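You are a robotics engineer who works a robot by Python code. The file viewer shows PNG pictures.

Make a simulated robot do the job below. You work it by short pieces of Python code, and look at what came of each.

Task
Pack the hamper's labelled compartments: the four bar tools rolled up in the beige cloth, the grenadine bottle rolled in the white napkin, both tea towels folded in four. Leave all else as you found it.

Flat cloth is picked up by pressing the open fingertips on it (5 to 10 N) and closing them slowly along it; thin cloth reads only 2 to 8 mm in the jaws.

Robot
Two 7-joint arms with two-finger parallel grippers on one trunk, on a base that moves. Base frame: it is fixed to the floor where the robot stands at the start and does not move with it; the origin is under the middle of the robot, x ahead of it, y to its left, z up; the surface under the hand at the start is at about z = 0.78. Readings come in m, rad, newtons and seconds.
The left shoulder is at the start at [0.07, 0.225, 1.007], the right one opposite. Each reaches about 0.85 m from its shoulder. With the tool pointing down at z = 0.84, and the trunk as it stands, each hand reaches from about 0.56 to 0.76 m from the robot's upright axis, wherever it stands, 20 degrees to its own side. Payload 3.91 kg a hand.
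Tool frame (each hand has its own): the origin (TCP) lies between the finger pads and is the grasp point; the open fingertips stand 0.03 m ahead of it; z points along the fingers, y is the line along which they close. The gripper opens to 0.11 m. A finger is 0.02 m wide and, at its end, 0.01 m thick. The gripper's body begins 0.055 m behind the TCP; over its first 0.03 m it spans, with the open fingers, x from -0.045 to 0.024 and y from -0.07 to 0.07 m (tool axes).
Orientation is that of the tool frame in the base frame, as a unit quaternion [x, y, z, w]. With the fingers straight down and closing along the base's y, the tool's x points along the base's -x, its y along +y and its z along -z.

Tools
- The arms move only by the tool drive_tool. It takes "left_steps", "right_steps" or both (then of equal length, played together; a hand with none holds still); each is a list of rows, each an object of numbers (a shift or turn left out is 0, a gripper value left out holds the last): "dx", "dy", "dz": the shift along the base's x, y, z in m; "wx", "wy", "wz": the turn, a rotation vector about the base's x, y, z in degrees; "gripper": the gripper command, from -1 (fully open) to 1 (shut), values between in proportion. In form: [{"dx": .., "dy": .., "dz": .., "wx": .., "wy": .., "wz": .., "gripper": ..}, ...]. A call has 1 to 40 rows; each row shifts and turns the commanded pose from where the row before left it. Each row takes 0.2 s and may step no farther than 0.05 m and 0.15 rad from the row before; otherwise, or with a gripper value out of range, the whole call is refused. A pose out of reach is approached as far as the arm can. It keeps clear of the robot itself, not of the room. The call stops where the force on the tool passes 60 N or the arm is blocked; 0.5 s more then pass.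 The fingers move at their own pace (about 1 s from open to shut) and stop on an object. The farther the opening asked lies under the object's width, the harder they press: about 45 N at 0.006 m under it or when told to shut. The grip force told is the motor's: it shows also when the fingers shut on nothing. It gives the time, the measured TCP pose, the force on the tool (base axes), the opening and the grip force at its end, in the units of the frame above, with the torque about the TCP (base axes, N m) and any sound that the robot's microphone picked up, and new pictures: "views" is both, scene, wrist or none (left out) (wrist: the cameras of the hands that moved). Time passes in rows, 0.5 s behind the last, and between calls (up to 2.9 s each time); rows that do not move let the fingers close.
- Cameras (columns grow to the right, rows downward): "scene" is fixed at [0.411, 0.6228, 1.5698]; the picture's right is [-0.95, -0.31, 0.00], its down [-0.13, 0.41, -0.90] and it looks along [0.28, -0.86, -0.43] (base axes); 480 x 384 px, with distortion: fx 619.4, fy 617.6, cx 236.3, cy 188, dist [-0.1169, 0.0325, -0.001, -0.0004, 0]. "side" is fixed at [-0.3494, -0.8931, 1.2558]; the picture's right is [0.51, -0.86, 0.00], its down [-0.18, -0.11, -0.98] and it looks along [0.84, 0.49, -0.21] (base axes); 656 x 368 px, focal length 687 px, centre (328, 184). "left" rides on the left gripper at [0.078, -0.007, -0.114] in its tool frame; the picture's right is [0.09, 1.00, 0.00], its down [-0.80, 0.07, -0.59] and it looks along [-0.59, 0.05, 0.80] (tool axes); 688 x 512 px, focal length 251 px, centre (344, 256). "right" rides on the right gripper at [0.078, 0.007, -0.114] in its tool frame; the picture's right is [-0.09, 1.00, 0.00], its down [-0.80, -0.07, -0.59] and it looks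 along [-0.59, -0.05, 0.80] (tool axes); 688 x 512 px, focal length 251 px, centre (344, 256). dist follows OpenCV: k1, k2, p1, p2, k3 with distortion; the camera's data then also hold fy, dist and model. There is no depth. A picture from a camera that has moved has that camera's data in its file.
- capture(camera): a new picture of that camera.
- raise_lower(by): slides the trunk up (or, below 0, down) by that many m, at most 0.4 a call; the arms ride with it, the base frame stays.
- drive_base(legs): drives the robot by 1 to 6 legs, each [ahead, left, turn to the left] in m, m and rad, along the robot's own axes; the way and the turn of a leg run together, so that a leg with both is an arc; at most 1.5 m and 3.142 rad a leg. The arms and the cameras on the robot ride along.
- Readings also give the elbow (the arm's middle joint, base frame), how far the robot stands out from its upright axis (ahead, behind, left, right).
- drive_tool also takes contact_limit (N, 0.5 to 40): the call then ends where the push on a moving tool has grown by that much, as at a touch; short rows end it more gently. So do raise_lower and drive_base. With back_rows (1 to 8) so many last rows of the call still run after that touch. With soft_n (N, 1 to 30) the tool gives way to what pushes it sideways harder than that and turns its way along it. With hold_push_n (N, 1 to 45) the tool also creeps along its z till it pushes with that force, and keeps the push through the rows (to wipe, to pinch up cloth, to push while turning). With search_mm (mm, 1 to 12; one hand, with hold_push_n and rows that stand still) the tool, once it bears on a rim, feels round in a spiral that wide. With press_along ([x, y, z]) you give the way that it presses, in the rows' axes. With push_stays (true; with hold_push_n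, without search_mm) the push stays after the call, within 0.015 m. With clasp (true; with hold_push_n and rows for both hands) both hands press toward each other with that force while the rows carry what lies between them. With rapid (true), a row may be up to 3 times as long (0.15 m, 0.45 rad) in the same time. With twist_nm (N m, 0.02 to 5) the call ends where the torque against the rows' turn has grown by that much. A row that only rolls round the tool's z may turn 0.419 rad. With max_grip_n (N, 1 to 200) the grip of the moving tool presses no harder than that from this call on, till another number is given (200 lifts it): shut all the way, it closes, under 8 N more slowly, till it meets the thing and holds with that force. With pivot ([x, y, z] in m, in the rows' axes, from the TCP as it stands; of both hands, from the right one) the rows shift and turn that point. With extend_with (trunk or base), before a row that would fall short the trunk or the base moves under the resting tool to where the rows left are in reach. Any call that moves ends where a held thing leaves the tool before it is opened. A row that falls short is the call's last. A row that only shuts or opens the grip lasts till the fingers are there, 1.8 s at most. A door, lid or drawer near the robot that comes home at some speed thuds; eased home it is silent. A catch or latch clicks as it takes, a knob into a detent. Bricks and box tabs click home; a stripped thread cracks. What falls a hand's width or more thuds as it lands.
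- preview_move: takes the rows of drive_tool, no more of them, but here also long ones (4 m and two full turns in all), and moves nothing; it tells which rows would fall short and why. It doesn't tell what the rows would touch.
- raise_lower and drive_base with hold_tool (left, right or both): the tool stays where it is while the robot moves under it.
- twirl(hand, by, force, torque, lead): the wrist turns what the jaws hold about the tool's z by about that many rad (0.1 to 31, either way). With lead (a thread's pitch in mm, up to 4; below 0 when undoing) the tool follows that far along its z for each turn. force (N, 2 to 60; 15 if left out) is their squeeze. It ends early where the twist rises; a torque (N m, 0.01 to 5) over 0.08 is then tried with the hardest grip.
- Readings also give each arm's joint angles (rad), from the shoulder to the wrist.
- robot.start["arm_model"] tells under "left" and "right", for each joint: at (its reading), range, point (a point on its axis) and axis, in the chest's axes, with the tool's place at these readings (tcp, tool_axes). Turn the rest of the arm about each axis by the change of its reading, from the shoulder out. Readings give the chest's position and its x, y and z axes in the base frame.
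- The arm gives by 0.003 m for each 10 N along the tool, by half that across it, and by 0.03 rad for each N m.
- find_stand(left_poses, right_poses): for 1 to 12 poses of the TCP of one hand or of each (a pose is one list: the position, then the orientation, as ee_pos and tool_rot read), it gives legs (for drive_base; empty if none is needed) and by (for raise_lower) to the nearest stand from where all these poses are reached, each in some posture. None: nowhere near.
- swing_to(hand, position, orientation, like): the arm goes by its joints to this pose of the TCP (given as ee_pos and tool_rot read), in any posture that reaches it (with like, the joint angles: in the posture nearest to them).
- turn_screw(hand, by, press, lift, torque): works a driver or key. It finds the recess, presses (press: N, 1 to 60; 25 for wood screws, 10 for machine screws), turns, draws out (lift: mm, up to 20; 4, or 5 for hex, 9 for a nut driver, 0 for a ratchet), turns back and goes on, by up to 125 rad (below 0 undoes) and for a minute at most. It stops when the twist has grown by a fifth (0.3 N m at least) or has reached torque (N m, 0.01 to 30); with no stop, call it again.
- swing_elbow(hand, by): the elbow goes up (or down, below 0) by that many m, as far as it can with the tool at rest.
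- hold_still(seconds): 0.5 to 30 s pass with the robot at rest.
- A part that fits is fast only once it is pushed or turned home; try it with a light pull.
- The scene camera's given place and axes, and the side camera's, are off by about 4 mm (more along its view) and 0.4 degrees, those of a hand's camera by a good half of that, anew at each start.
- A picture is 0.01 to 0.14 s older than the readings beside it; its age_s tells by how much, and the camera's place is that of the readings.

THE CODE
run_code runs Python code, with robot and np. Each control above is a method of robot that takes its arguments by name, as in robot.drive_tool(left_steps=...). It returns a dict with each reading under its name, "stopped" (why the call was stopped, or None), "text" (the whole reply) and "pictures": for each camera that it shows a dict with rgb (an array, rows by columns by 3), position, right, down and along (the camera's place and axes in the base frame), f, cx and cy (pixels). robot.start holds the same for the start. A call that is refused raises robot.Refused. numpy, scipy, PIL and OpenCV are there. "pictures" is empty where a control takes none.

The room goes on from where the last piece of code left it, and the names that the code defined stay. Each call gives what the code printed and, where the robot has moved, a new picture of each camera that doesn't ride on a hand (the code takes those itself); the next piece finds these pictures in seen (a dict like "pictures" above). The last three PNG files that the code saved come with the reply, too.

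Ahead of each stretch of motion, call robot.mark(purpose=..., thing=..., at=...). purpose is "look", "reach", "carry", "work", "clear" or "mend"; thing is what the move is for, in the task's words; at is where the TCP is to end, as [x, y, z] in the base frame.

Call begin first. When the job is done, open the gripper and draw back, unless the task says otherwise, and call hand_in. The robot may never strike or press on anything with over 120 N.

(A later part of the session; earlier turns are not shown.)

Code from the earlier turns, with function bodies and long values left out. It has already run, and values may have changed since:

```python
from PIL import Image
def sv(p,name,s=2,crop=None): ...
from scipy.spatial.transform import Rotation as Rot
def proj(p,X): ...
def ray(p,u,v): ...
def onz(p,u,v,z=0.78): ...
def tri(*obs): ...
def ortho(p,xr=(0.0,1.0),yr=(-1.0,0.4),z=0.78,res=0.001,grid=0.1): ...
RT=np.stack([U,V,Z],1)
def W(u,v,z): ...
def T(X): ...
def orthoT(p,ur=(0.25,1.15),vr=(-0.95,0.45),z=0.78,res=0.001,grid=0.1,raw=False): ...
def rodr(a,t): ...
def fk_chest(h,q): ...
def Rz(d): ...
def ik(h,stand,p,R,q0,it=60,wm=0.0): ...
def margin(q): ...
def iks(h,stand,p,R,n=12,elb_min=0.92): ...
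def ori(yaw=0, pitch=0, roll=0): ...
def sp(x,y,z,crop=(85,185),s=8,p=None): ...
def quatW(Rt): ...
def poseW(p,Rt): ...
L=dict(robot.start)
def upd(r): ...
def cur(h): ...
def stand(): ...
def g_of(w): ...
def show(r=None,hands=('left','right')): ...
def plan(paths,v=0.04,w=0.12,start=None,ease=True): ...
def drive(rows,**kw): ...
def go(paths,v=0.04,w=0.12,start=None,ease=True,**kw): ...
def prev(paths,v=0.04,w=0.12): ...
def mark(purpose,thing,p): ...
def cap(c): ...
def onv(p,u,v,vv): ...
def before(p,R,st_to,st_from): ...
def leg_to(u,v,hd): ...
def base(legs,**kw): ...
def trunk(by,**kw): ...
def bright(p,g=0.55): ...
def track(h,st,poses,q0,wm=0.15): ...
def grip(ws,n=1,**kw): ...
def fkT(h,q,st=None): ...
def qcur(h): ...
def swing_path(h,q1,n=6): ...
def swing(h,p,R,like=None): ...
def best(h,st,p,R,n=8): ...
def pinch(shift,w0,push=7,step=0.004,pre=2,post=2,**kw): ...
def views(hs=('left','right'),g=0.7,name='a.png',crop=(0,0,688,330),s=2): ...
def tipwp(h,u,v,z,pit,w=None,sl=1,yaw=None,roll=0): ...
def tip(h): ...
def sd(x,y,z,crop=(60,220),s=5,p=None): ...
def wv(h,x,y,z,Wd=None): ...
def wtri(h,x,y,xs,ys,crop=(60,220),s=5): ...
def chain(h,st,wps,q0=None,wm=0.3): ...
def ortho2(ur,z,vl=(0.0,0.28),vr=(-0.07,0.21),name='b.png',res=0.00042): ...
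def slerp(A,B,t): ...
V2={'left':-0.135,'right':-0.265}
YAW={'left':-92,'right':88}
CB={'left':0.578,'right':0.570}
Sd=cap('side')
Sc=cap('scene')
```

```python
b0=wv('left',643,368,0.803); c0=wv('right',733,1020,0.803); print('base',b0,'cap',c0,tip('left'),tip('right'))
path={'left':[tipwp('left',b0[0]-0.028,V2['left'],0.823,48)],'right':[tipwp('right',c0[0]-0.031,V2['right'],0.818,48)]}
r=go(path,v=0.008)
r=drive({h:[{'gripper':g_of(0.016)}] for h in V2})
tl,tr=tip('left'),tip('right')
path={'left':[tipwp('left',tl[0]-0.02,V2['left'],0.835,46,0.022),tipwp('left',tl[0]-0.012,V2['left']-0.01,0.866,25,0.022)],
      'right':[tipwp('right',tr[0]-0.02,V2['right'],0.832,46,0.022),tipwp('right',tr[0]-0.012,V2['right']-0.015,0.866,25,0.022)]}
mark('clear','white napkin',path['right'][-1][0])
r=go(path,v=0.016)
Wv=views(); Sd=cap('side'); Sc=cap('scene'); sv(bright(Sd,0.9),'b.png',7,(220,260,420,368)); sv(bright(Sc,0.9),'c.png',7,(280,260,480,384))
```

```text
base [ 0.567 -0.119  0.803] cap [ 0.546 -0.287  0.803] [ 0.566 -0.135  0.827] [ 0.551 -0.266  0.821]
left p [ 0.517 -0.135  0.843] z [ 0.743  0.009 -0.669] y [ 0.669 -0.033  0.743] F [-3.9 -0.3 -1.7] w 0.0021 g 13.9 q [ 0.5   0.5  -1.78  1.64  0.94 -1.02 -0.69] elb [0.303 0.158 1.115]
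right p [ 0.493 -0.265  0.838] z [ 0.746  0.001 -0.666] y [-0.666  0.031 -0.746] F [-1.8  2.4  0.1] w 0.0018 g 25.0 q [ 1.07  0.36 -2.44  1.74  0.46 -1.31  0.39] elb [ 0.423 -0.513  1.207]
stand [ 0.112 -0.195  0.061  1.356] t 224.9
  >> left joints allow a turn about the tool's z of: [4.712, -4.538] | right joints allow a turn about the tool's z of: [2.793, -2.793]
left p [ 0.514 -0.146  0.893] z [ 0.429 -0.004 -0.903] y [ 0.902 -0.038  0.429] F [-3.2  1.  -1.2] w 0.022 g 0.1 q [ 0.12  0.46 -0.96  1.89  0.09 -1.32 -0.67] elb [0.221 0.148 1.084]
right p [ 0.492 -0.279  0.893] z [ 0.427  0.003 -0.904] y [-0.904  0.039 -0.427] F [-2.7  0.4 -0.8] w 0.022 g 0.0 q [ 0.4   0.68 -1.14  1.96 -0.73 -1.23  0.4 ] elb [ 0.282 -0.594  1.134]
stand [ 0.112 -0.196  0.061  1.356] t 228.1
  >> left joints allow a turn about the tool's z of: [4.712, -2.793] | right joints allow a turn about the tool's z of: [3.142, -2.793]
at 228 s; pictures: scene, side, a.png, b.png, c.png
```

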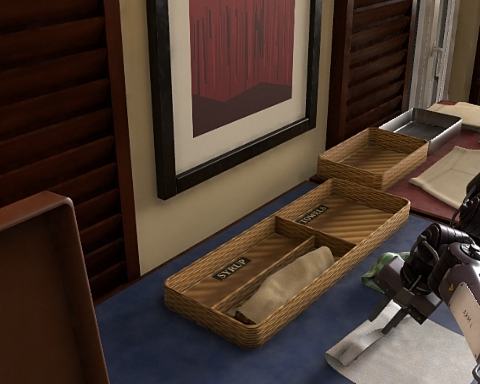

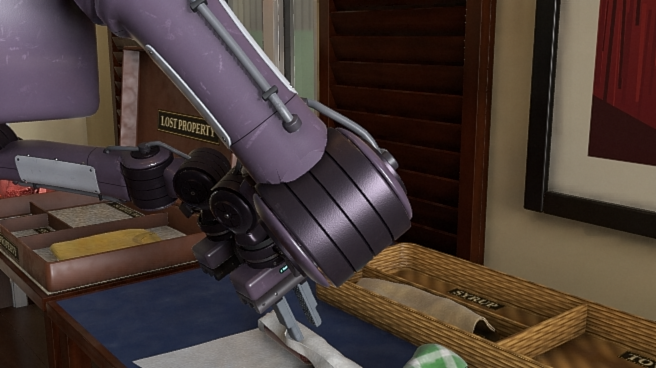

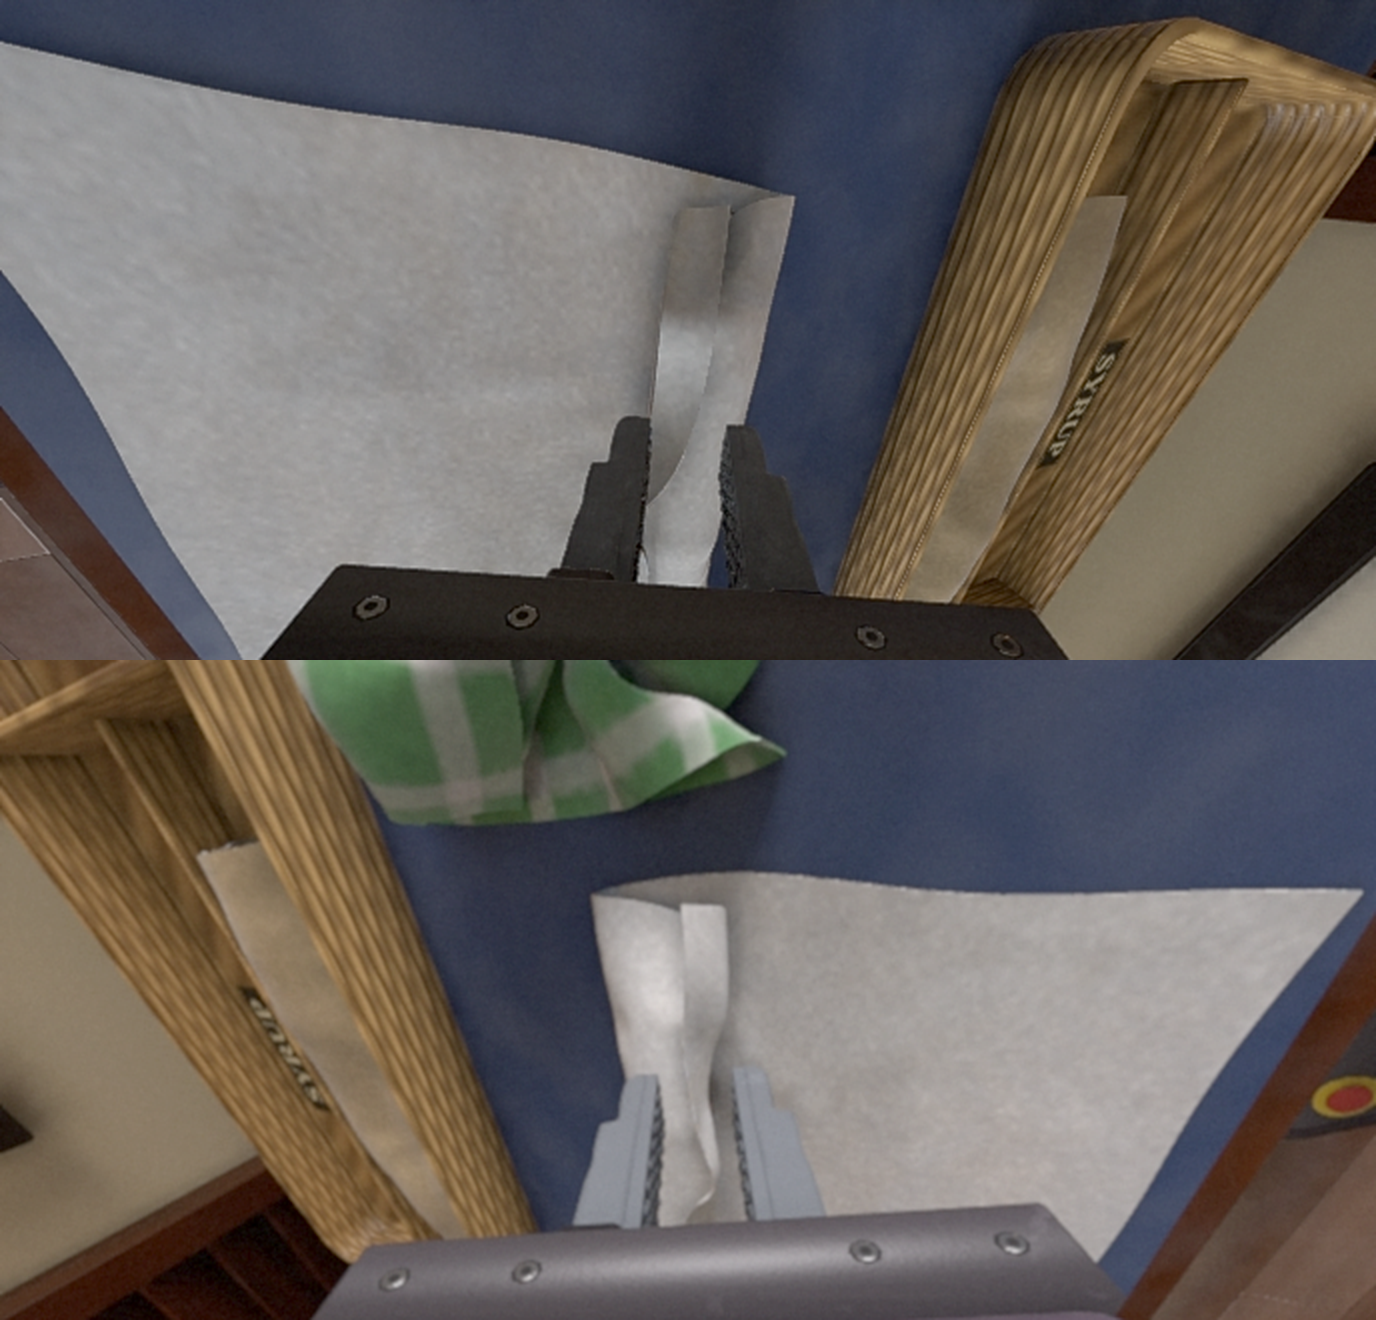

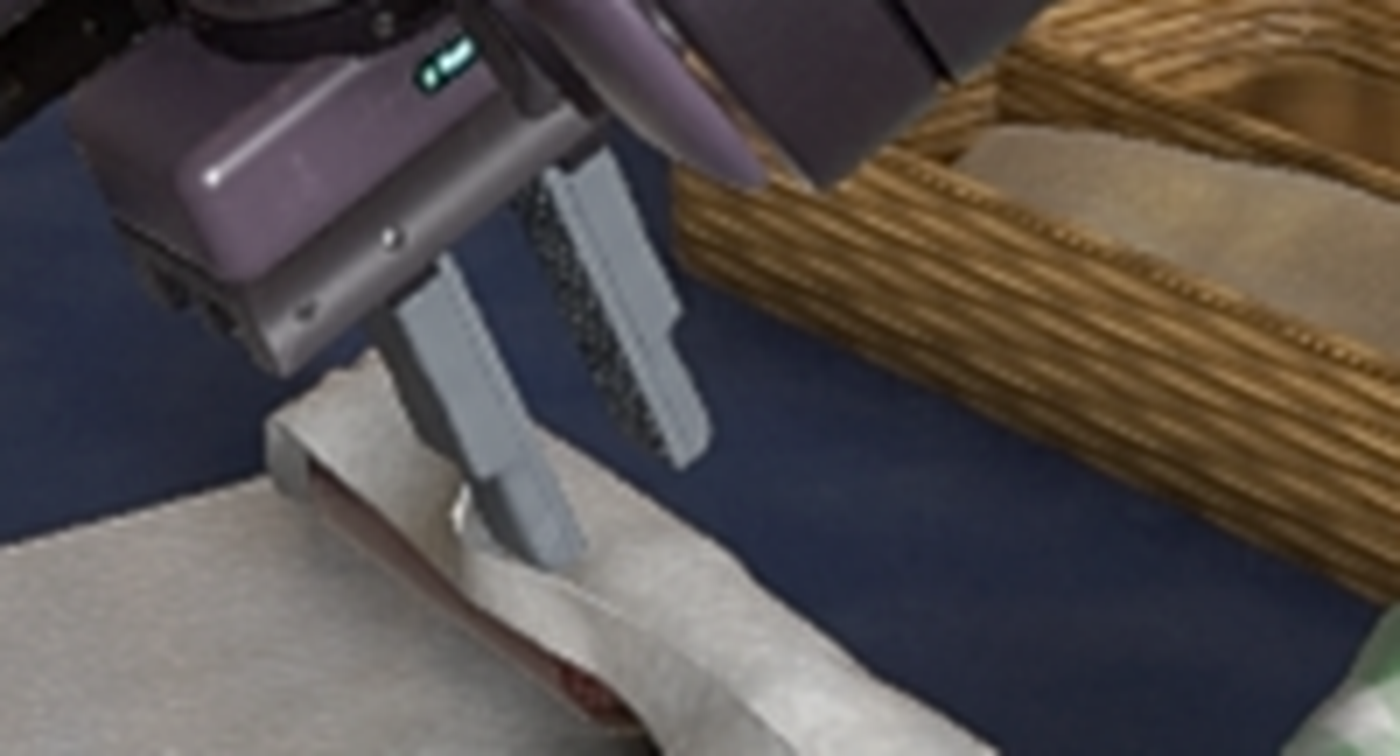

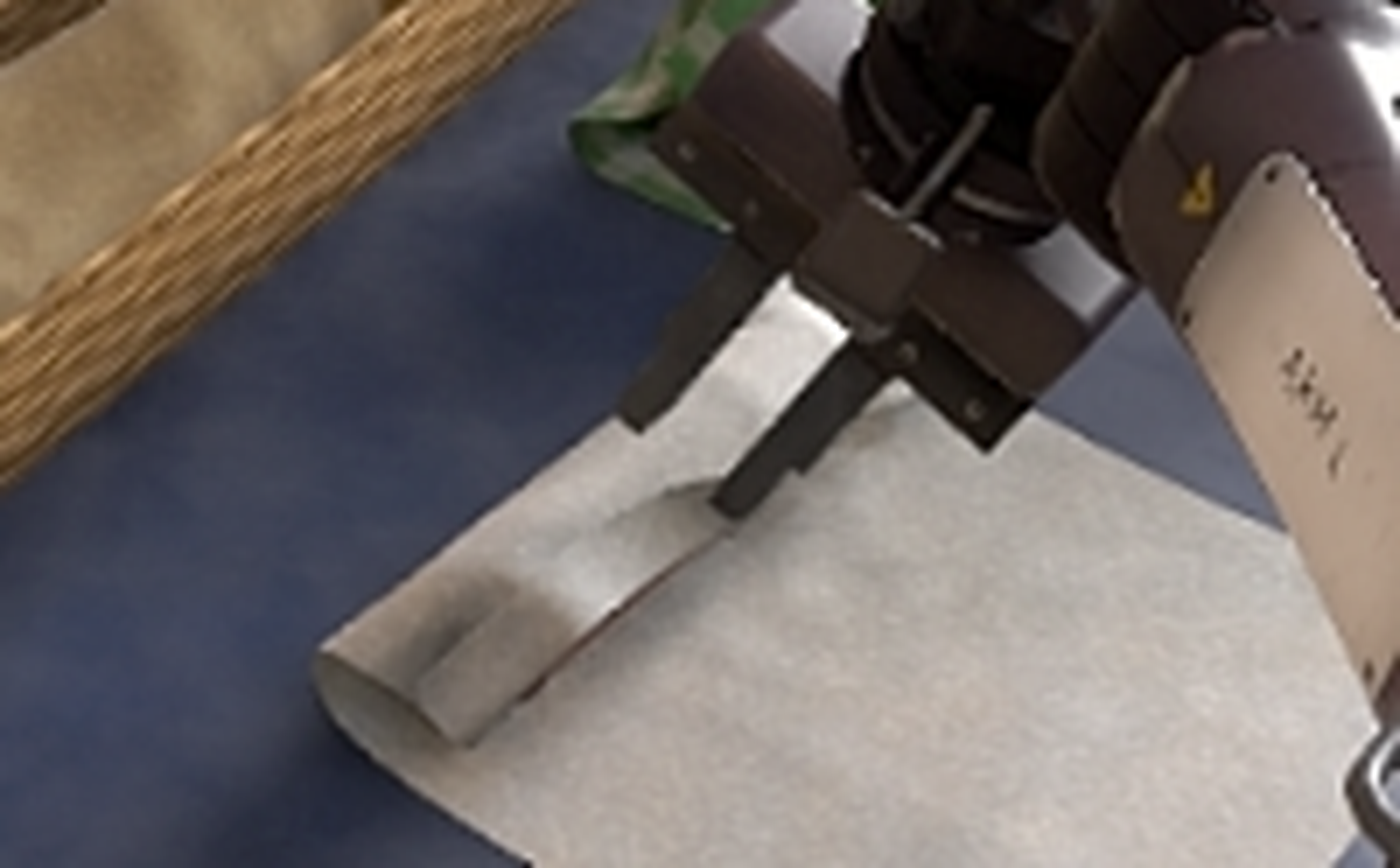

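```python
Wv=views()
S=cap('scene'); Sd=cap('side')
sv(S,'s.png',2)
show()
```

```text
left p [ 0.514 -0.146  0.893] z [ 0.429 -0.004 -0.903] y [ 0.902 -0.038  0.429] F [-3.2  1.  -1.2] w 0.022 g 0.1 q [ 0.12  0.46 -0.96  1.89  0.09 -1.32 -0.67] elb [0.221 0.148 1.084]
right p [ 0.492 -0.279  0.893] z [ 0.427  0.003 -0.904] y [-0.904  0.039 -0.427] F [-2.7  0.4 -0.8] w 0.022 g 0.0 q [ 0.4   0.68 -1.14  1.96 -0.73 -1.23  0.4 ] elb [ 0.282 -0.594  1.134]
stand [ 0.112 -0.196  0.061  1.356] t 228.1
at 228 s; pictures: a.png, s.png
```

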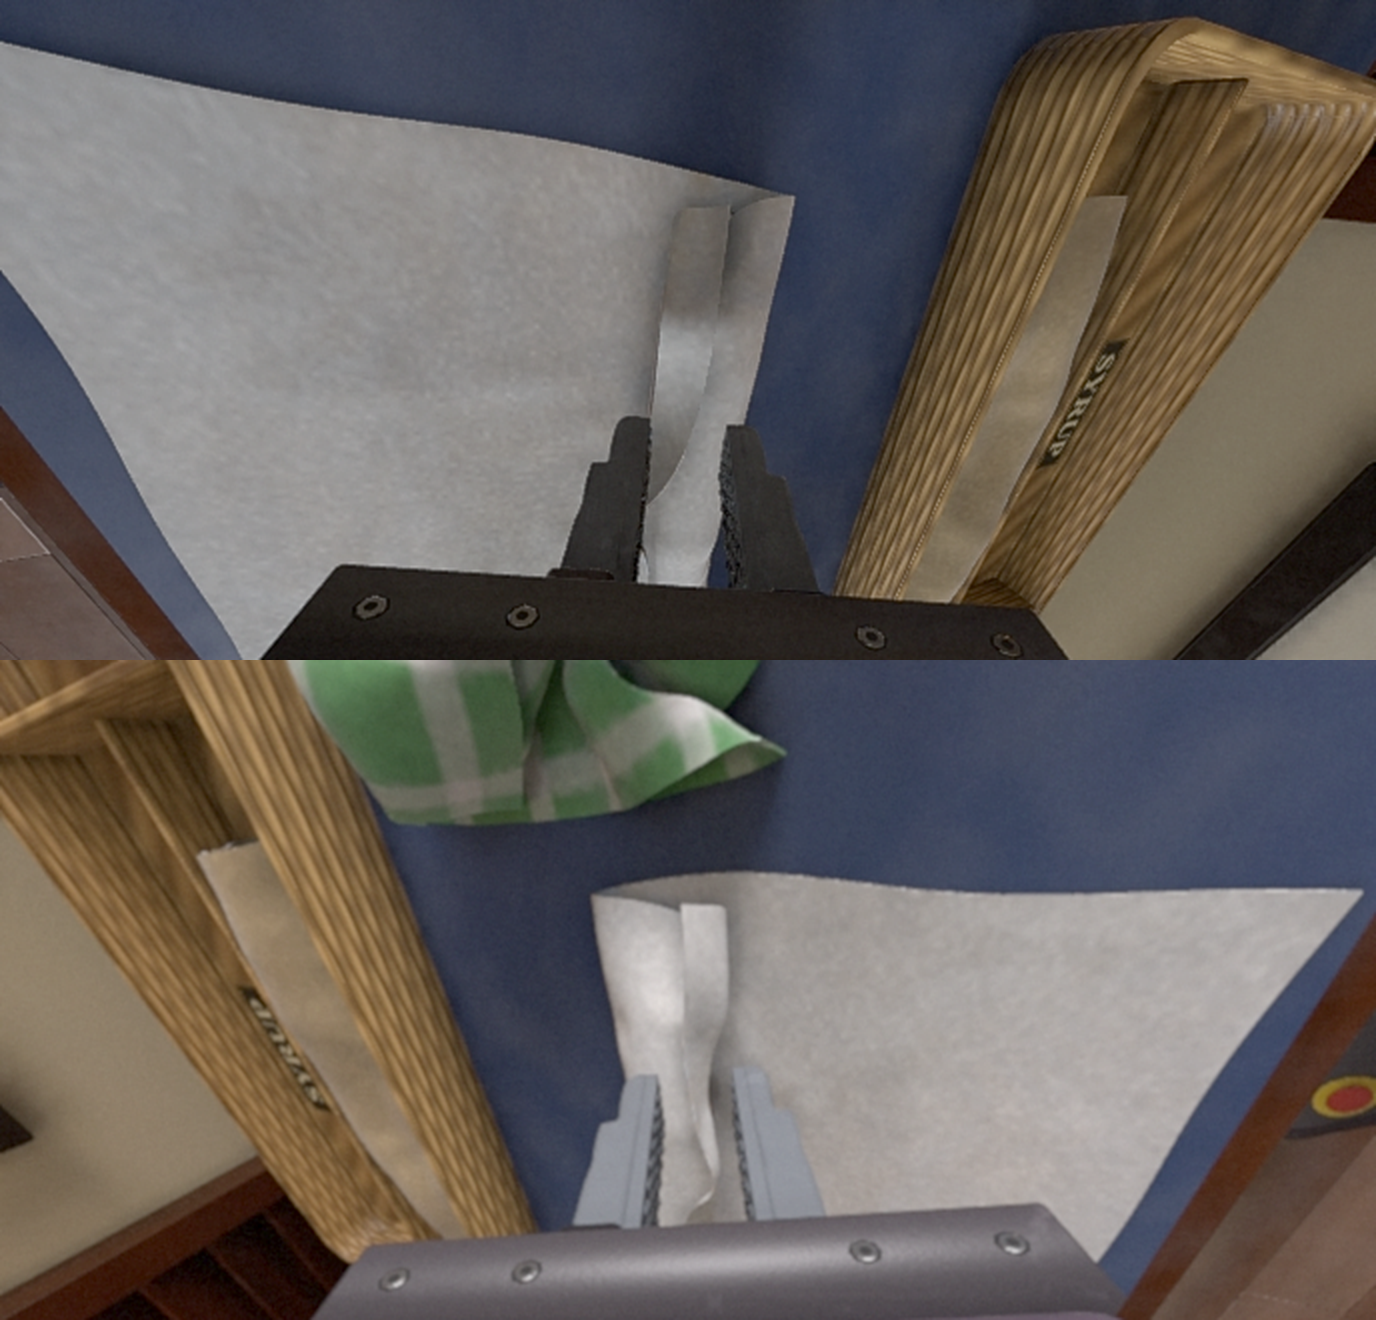

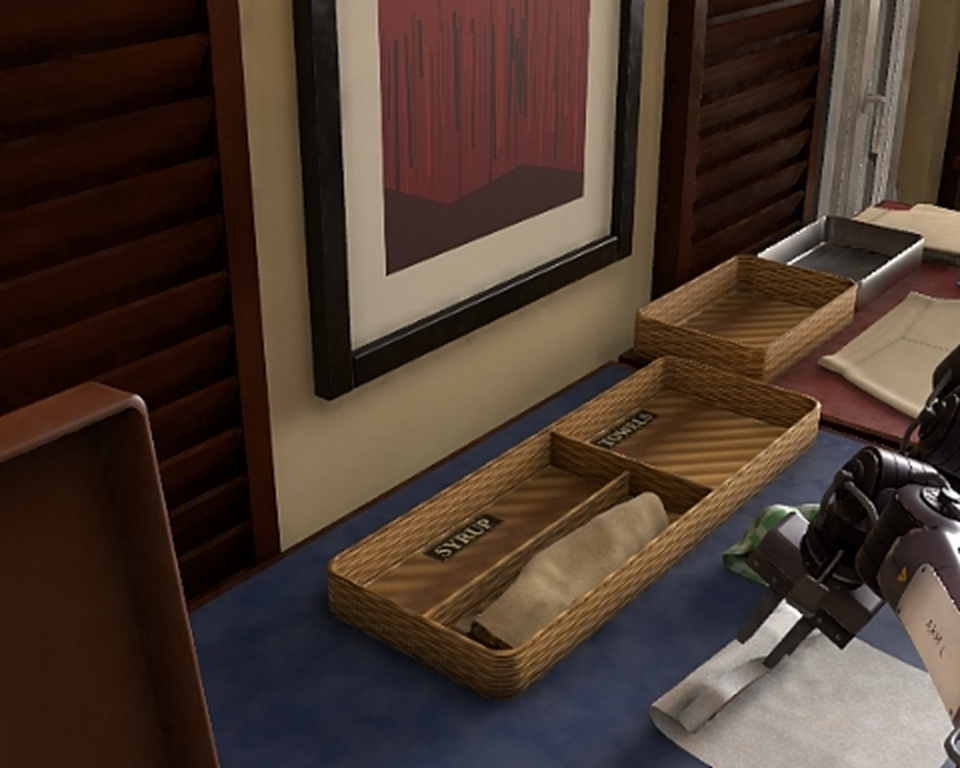

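```python
a=Image.fromarray(bright(Wv['left'],0.8)).crop((270,70,430,310)).resize((640,960),Image.LANCZOS)
b=Image.fromarray(bright(Wv['right'],1.0)).crop((260,70,420,310)).resize((640,960),Image.LANCZOS)
im=Image.new('RGB',(1290,960)); im.paste(a,(0,0)); im.paste(b,(650,0)); im.save('a.png')
sv(S,'s.png',7,(300,260,460,384))
sv(Sd,'d.png',2)
for h in ('left','right'): print(h,T(Wv[h]['position']))
```

```text
left [ 0.462 -0.068  0.995]
right [ 0.435 -0.356  0.992]
at 228 s; pictures: a.png, s.png, d.png
```

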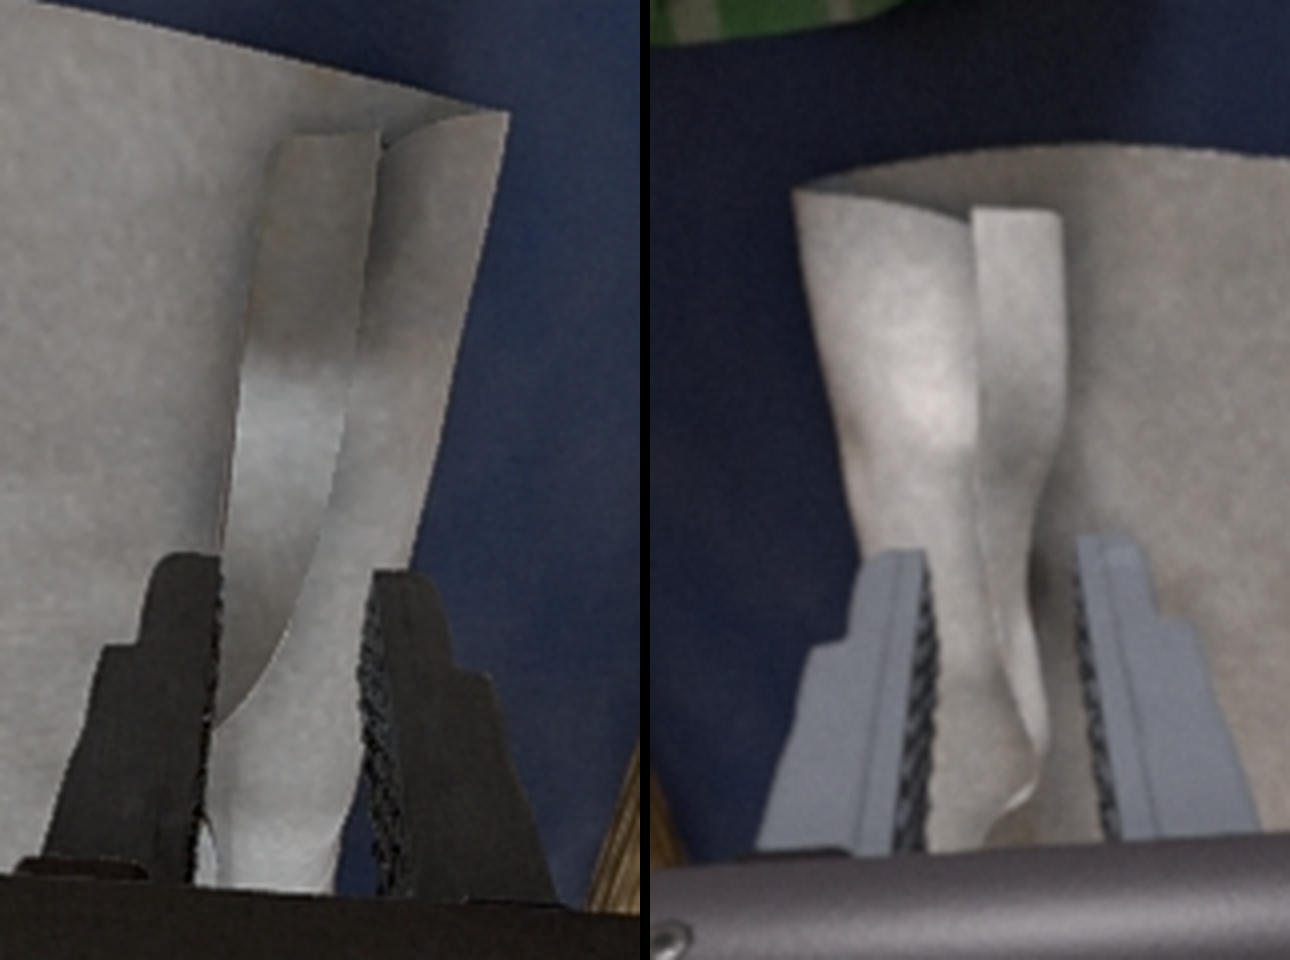

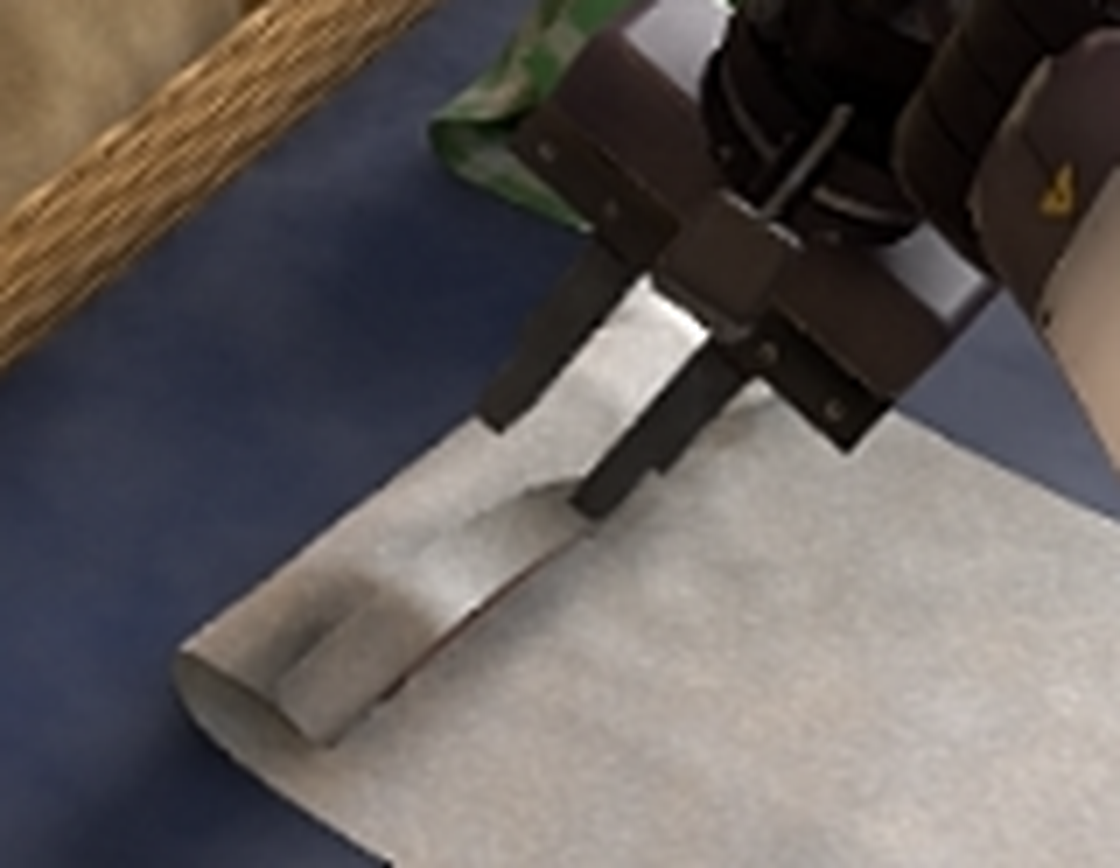

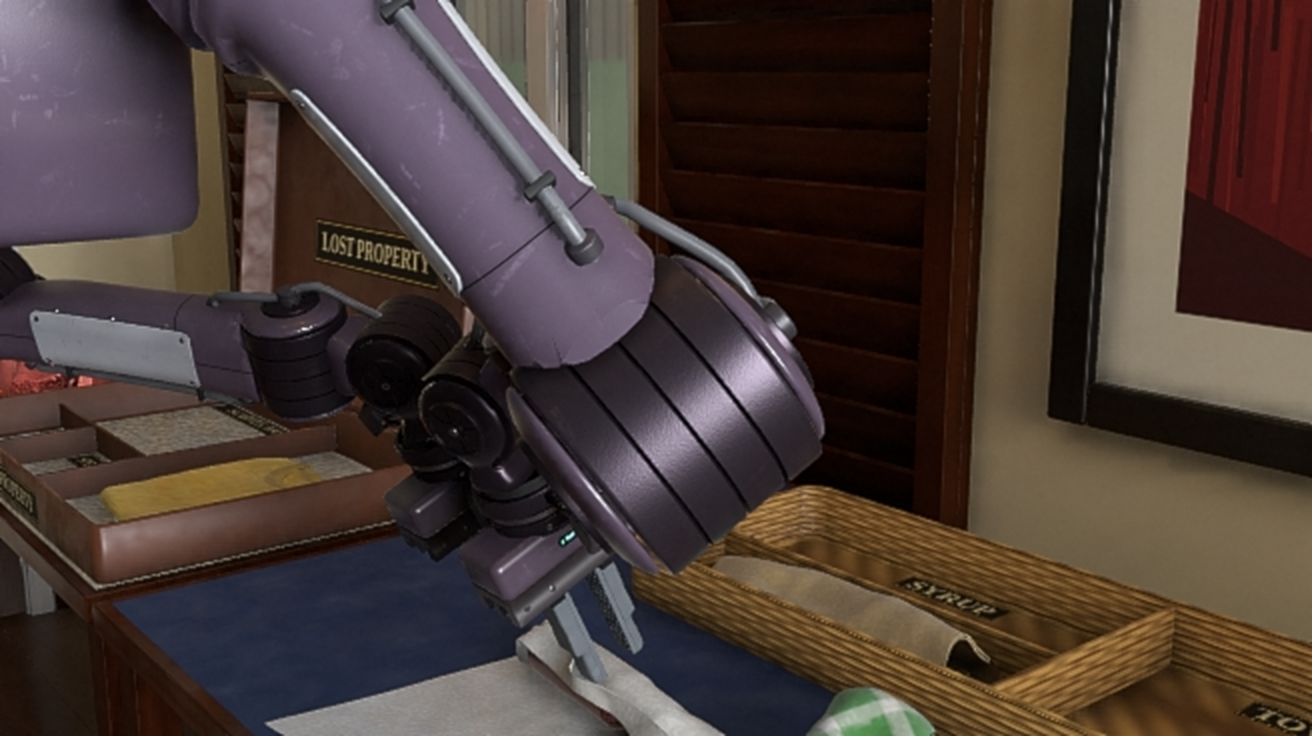

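```python
def Lc(x,y): return (Wv['left'],270+x/4,70+y/4)
def Rc(x,y): return (Wv['right'],260+(x-650)/4,70+y/4)
def Sc(x,y): return (S,300+x/7,260+y/7)
def t3(*a):
    X,e=tri(*a); return T(X).round(4),np.round(e,4)
print('hem corner L',t3(Lc(380,128),Sc(275,685)))
print('fold end L',t3(Lc(278,142),Sc(325,742)))
print('far bend L',t3(Lc(508,113),Sc(178,660)))
print('hem corner R',t3(Rc(972,208),Sc(645,278)))
print('fold end R',t3(Rc(1060,213),Sc(708,335)))
for z in (0.80,0.81,0.82,0.83):
    print(z,'L far sil',[T(onz(*Lc(x,y),z)).round(3) for x,y in ((508,113),(465,330),(412,560),(335,850))])
    print(z,'L near sil',[T(onz(*Lc(x,y),z)).round(3) for x,y in ((278,142),(240,390),(225,520),(205,850))])
    print(z,'L hem edge',[T(onz(*Lc(x,y),z)).round(3) for x,y in ((380,128),(350,390),(320,540),(285,635),(220,725))])
    print(z,'R far sil',[T(onz(*Rc(x,y),z)).round(3) for x,y in ((795,190),(820,350),(858,550))])
    print(z,'R near sil',[T(onz(*Rc(x,y),z)).round(3) for x,y in ((1060,213),(1065,400),(1030,570),(1045,740),(1010,805))])
    print(z,'R hem edge',[T(onz(*Rc(x,y),z)).round(3) for x,y in ((972,208),(978,450),(995,630),(1038,760))])
print('napkin near corners',T(onz(Wv['right'],1365/2,(890-660)/2,0.781)),T(onz(Sd,268/2,722/2,0.781)))
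```

```text
hem corner L (array([ 0.573, -0.087,  0.803]), array([0.001, 0.001]))
fold end L (array([ 0.558, -0.091,  0.789]), array([0.001, 0.001]))
far bend L (array([ 0.602, -0.084,  0.8  ]), array([0., 0.]))
hem corner R (array([ 0.561, -0.322,  0.79 ]), array([0.021, 0.021]))
fold end R (array([ 0.54 , -0.319,  0.784]), array([0.017, 0.017]))
0.8 L far sil [array([ 0.602, -0.084,  0.8  ]), array([ 0.599, -0.126,  0.8  ]), array([ 0.593, -0.181,  0.8  ]), array([ 0.579, -0.276,  0.8  ])]
0.8 L near sil [array([ 0.552, -0.09 ,  0.8  ]), array([ 0.545, -0.134,  0.8  ]), array([ 0.542, -0.163,  0.8  ]), array([ 0.537, -0.261,  0.8  ])]
0.8 L hem edge [array([ 0.573, -0.087,  0.8  ]), array([ 0.571, -0.136,  0.8  ]), array([ 0.566, -0.171,  0.8  ]), array([ 0.558, -0.196,  0.8  ]), array([ 0.541, -0.219,  0.8  ])]
0.8 R far sil [array([ 0.573, -0.331,  0.8  ]), array([ 0.575, -0.299,  0.8  ]), array([ 0.577, -0.249,  0.8  ])]
0.8 R near sil [array([ 0.515, -0.323,  0.8  ]), array([ 0.517, -0.289,  0.8  ]), array([ 0.529, -0.248,  0.8  ]), array([ 0.531, -0.198,  0.8  ]), array([ 0.544, -0.172,  0.8  ])]
0.8 R hem edge [array([ 0.533, -0.325,  0.8  ]), array([ 0.539, -0.277,  0.8  ]), array([ 0.541, -0.23 ,  0.8  ]), array([ 0.533, -0.191,  0.8  ])]
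0.81 L far sil [array([ 0.595, -0.084,  0.81 ]), array([ 0.592, -0.123,  0.81 ]), array([ 0.587, -0.175,  0.81 ]), array([ 0.573, -0.265,  0.81 ])]
0.81 L near sil [array([ 0.547, -0.088,  0.81 ]), array([ 0.541, -0.131,  0.81 ]), array([ 0.538, -0.158,  0.81 ]), array([ 0.533, -0.251,  0.81 ])]
0.81 L hem edge [array([ 0.568, -0.086,  0.81 ]), array([ 0.566, -0.133,  0.81 ]), array([ 0.561, -0.166,  0.81 ]), array([ 0.553, -0.189,  0.81 ]), array([ 0.537, -0.211,  0.81 ])]
0.81 R far sil [array([ 0.566, -0.332,  0.81 ]), array([ 0.568, -0.302,  0.81 ]), array([ 0.57 , -0.255,  0.81 ])]
0.81 R near sil [array([ 0.511, -0.325,  0.81 ]), array([ 0.513, -0.292,  0.81 ]), array([ 0.524, -0.254,  0.81 ]), array([ 0.526, -0.206,  0.81 ]), array([ 0.538, -0.182,  0.81 ])]
0.81 R hem edge [array([ 0.528, -0.327,  0.81 ]), array([ 0.533, -0.281,  0.81 ]), array([ 0.535, -0.237,  0.81 ]), array([ 0.528, -0.199,  0.81 ])]
0.82 L far sil [array([ 0.588, -0.083,  0.82 ]), array([ 0.585, -0.12 ,  0.82 ]), array([ 0.58 , -0.169,  0.82 ]), array([ 0.567, -0.255,  0.82 ])]
0.82 L near sil [array([ 0.543, -0.087,  0.82 ]), array([ 0.537, -0.127,  0.82 ]), array([ 0.534, -0.153,  0.82 ]), array([ 0.529, -0.241,  0.82 ])]
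0.82 L hem edge [array([ 0.562, -0.085,  0.82 ]), array([ 0.56 , -0.129,  0.82 ]), array([ 0.556, -0.161,  0.82 ]), array([ 0.548, -0.183,  0.82 ]), array([ 0.533, -0.203,  0.82 ])]
0.82 R far sil [array([ 0.558, -0.333,  0.82 ]), array([ 0.561, -0.305,  0.82 ]), array([ 0.562, -0.26 ,  0.82 ])]
0.82 R near sil [array([ 0.507, -0.327,  0.82 ]), array([ 0.508, -0.296,  0.82 ]), array([ 0.52, -0.26,  0.82]), array([ 0.521, -0.215,  0.82 ]), array([ 0.533, -0.191,  0.82 ])]
0.82 R hem edge [array([ 0.523, -0.328,  0.82 ]), array([ 0.528, -0.285,  0.82 ]), array([ 0.53 , -0.244,  0.82 ]), array([ 0.523, -0.208,  0.82 ])]
0.83 L far sil [array([ 0.581, -0.082,  0.83 ]), array([ 0.578, -0.117,  0.83 ]), array([ 0.573, -0.164,  0.83 ]), array([ 0.561, -0.244,  0.83 ])]
0.83 L near sil [array([ 0.538, -0.086,  0.83 ]), array([ 0.532, -0.124,  0.83 ]), array([ 0.53 , -0.148,  0.83 ]), array([ 0.525, -0.231,  0.83 ])]
0.83 L hem edge [array([ 0.556, -0.084,  0.83 ]), array([ 0.554, -0.126,  0.83 ]), array([ 0.55 , -0.155,  0.83 ]), array([ 0.543, -0.176,  0.83 ]), array([ 0.529, -0.196,  0.83 ])]
0.83 R far sil [array([ 0.551, -0.335,  0.83 ]), array([ 0.553, -0.308,  0.83 ]), array([ 0.555, -0.266,  0.83 ])]
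0.83 R near sil [array([ 0.502, -0.329,  0.83 ]), array([ 0.504, -0.299,  0.83 ]), array([ 0.515, -0.265,  0.83 ]), array([ 0.516, -0.223,  0.83 ]), array([ 0.527, -0.201,  0.83 ])]
0.83 R hem edge [array([ 0.518, -0.33 ,  0.83 ]), array([ 0.523, -0.289,  0.83 ]), array([ 0.524, -0.25 ,  0.83 ]), array([ 0.518, -0.217,  0.83 ])]
napkin near corners [ 0.341 -0.315  0.781] [ 0.354 -0.051  0.781]
at 228 s; pictures: none, as the robot has not moved
```

```python
a7=np.radians(7); D=np.array([-np.cos(a7),np.sin(a7),0]); C0=np.array([0.559,-0.178,0])
YAW['left']=-97
def tp(x,z,w=None,sl=1,pit=0,C=None):
    p=(C0 if C is None else C)+x*D; return tipwp('left',p[0],p[1],z,pit,w,sl)
RW=(np.array([0.47,-0.40,0.94]),ori(88,15),None,1)
pl=[tp(-0.028,0.846,0.02),tp(-0.031,0.8245,None,2),tp(0.035,0.824,None,2)]
pr=[RW,RW,RW]
r=prev({'left':pl,'right':pr})
# later strokes, long rows
p,R=cur('left')
rows=[];last=p;lastR=R
for wp in [tp(0.0,0.83),tp(0.1,0.825),tp(0.16,0.825),tp(0.20,0.825),tp(0.225,0.825)]:
    d=RT@(wp[0]-last); rv=RT@Rot.from_matrix(wp[1]@lastR.T).as_rotvec(); last=wp[0]; lastR=wp[1]
    rows.append(dict(zip(('dx','dy','dz','wx','wy','wz'),map(float,np.r_[d,np.degrees(rv)]))))
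pR,RR=cur('right'); d=RT@(RW[0]-pR)
rr=[dict(zip(('dx','dy','dz'),map(float,d)))]+[{'dx':0.0}]*4
print(robot.preview_move(left_steps=rows,right_steps=rr)['text'])
sv(Sd,'d.png',7,(230,290,380,368))
```

```text
rows 11
every row is in reach
every row is in reach
at 228 s; pictures: scene, side, d.png
```

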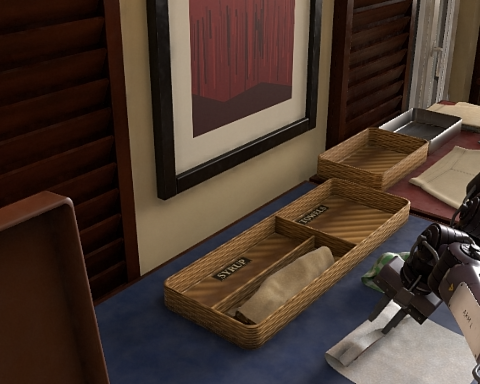

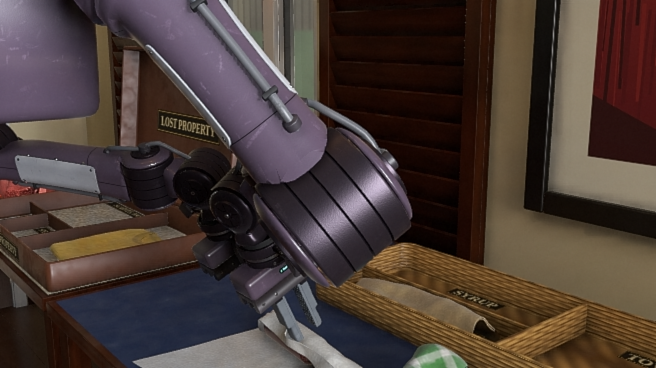

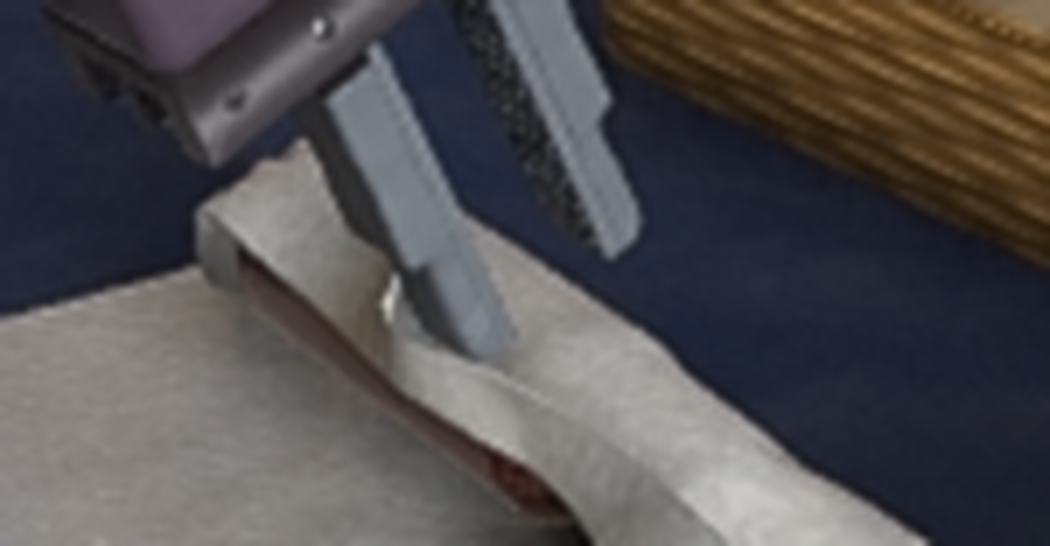

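```python
e=tp(0.035,0.824)[0]
mark('work','grenadine bottle in the white napkin',e)
r=go({'left':pl,'right':pr},v=0.035)
Wv=views(); S=cap('scene'); Sd=cap('side')
sv(S,'s.png',6,(300,260,480,384)); sv(Sd,'d.png',5,(150,270,380,368))
```

```text
left p [ 0.523 -0.174  0.855] z [ 0.002  0.003 -1.   ] y [ 0.993 -0.119  0.002] F [1.3 0.  2.5] w 0.022 g 0.0 q [ 0.06 -0.03 -0.49  1.52 -0.24 -1.59 -0.96] elb [0.213 0.011 1.059]
right p [ 0.47  -0.401  0.94 ] z [ 0.26  -0.003 -0.966] y [-0.965  0.034 -0.26 ] F [-1.7  1.3  0.5] w 0.022 g 0.0 q [ 0.3   0.93 -0.75  2.13 -1.37 -0.9   0.77] elb [ 0.25  -0.653  1.181]
stand [ 0.112 -0.197  0.061  1.357] t 230.7
  >> left joints allow a turn about the tool's z of: [3.142, -2.793] | right joints allow a turn about the tool's z of: [2.269, -3.84]
at 231 s; pictures: scene, side, a.png, s.png, d.png
```

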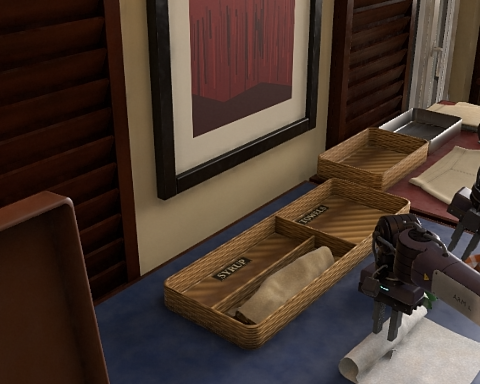

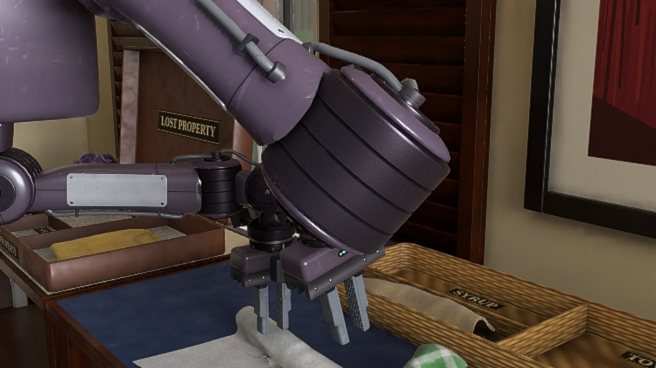

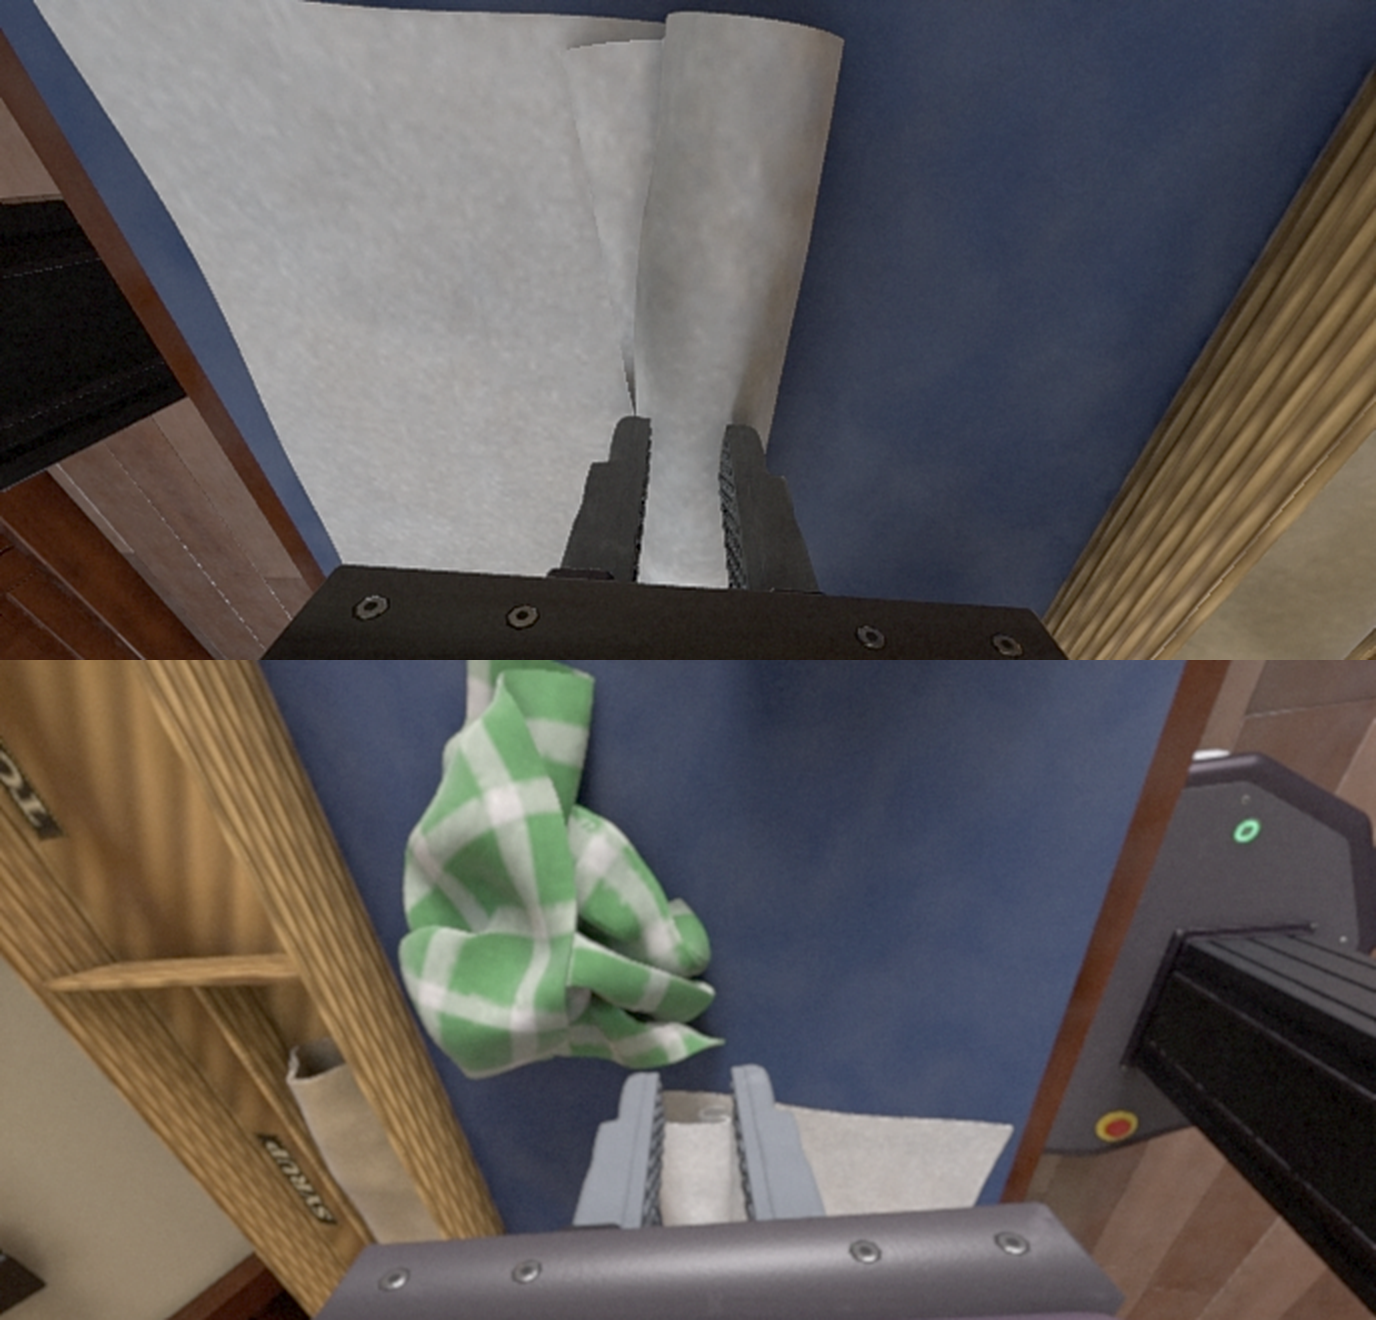

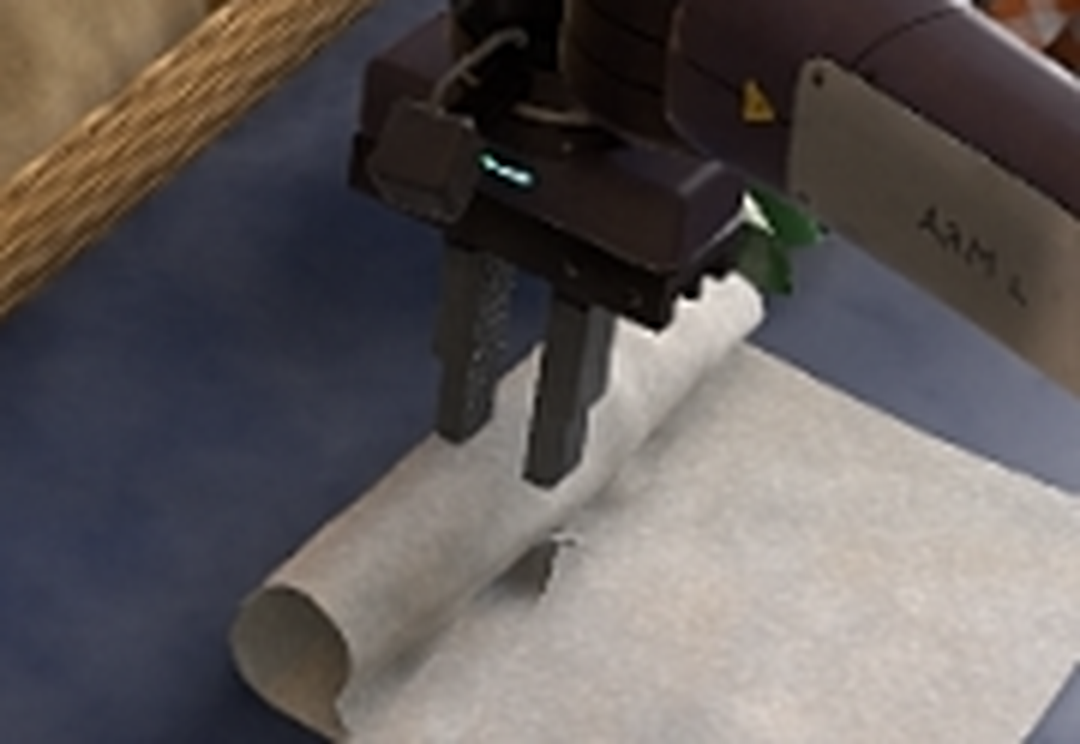

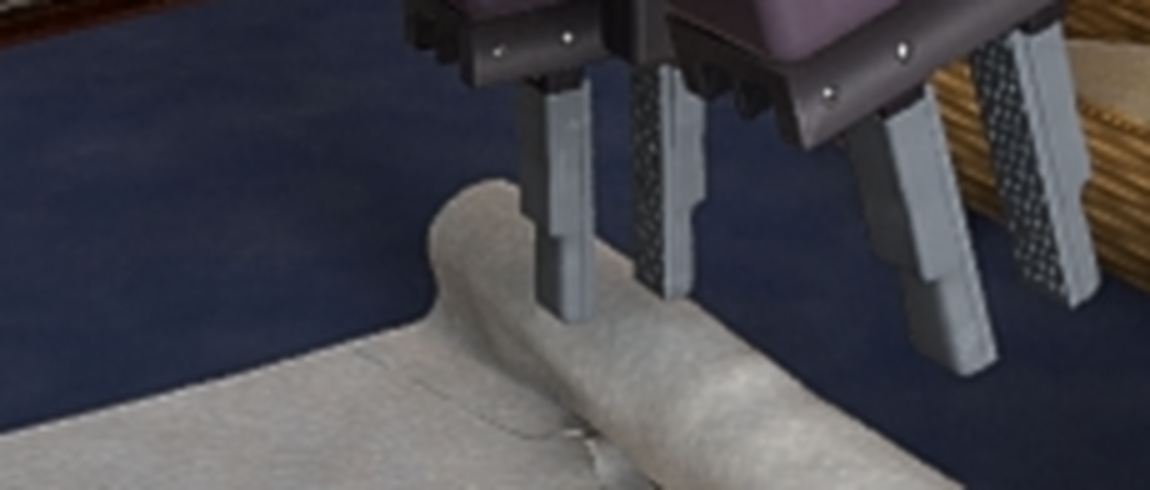

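```python
mark('work','grenadine bottle in the white napkin',tp(0.03,0.832)[0])
r=go({'left':[tp(0.086,0.8243,None,2.2),tp(0.091,0.832,None,2),tp(0.07,0.841),tp(0.04,0.841),tp(0.029,0.833)]},v=0.035)
Wv=views(); S=cap('scene'); Sd=cap('side')
sv(S,'s.png',6,(300,260,480,384)); sv(Sd,'d.png',5,(120,270,350,368))
def rollpos(h='left',rows=(100,200,300,380),xs=None):
    pass
```

```text
left p [ 0.531 -0.174  0.862] z [-0.007 -0.002 -1.   ] y [ 0.992 -0.128 -0.007] F [ 2.3 -0.3  0.2] w 0.022 g 0.0 q [ 0.08 -0.05 -0.46  1.52 -0.26 -1.61 -0.98] elb [0.218 0.005 1.06 ]
stand [ 0.112 -0.197  0.061  1.357] t 232.8
  >> left joints allow a turn about the tool's z of: [3.142, -2.967]
at 234 s; pictures: scene, side, a.png, s.png, d.png
```

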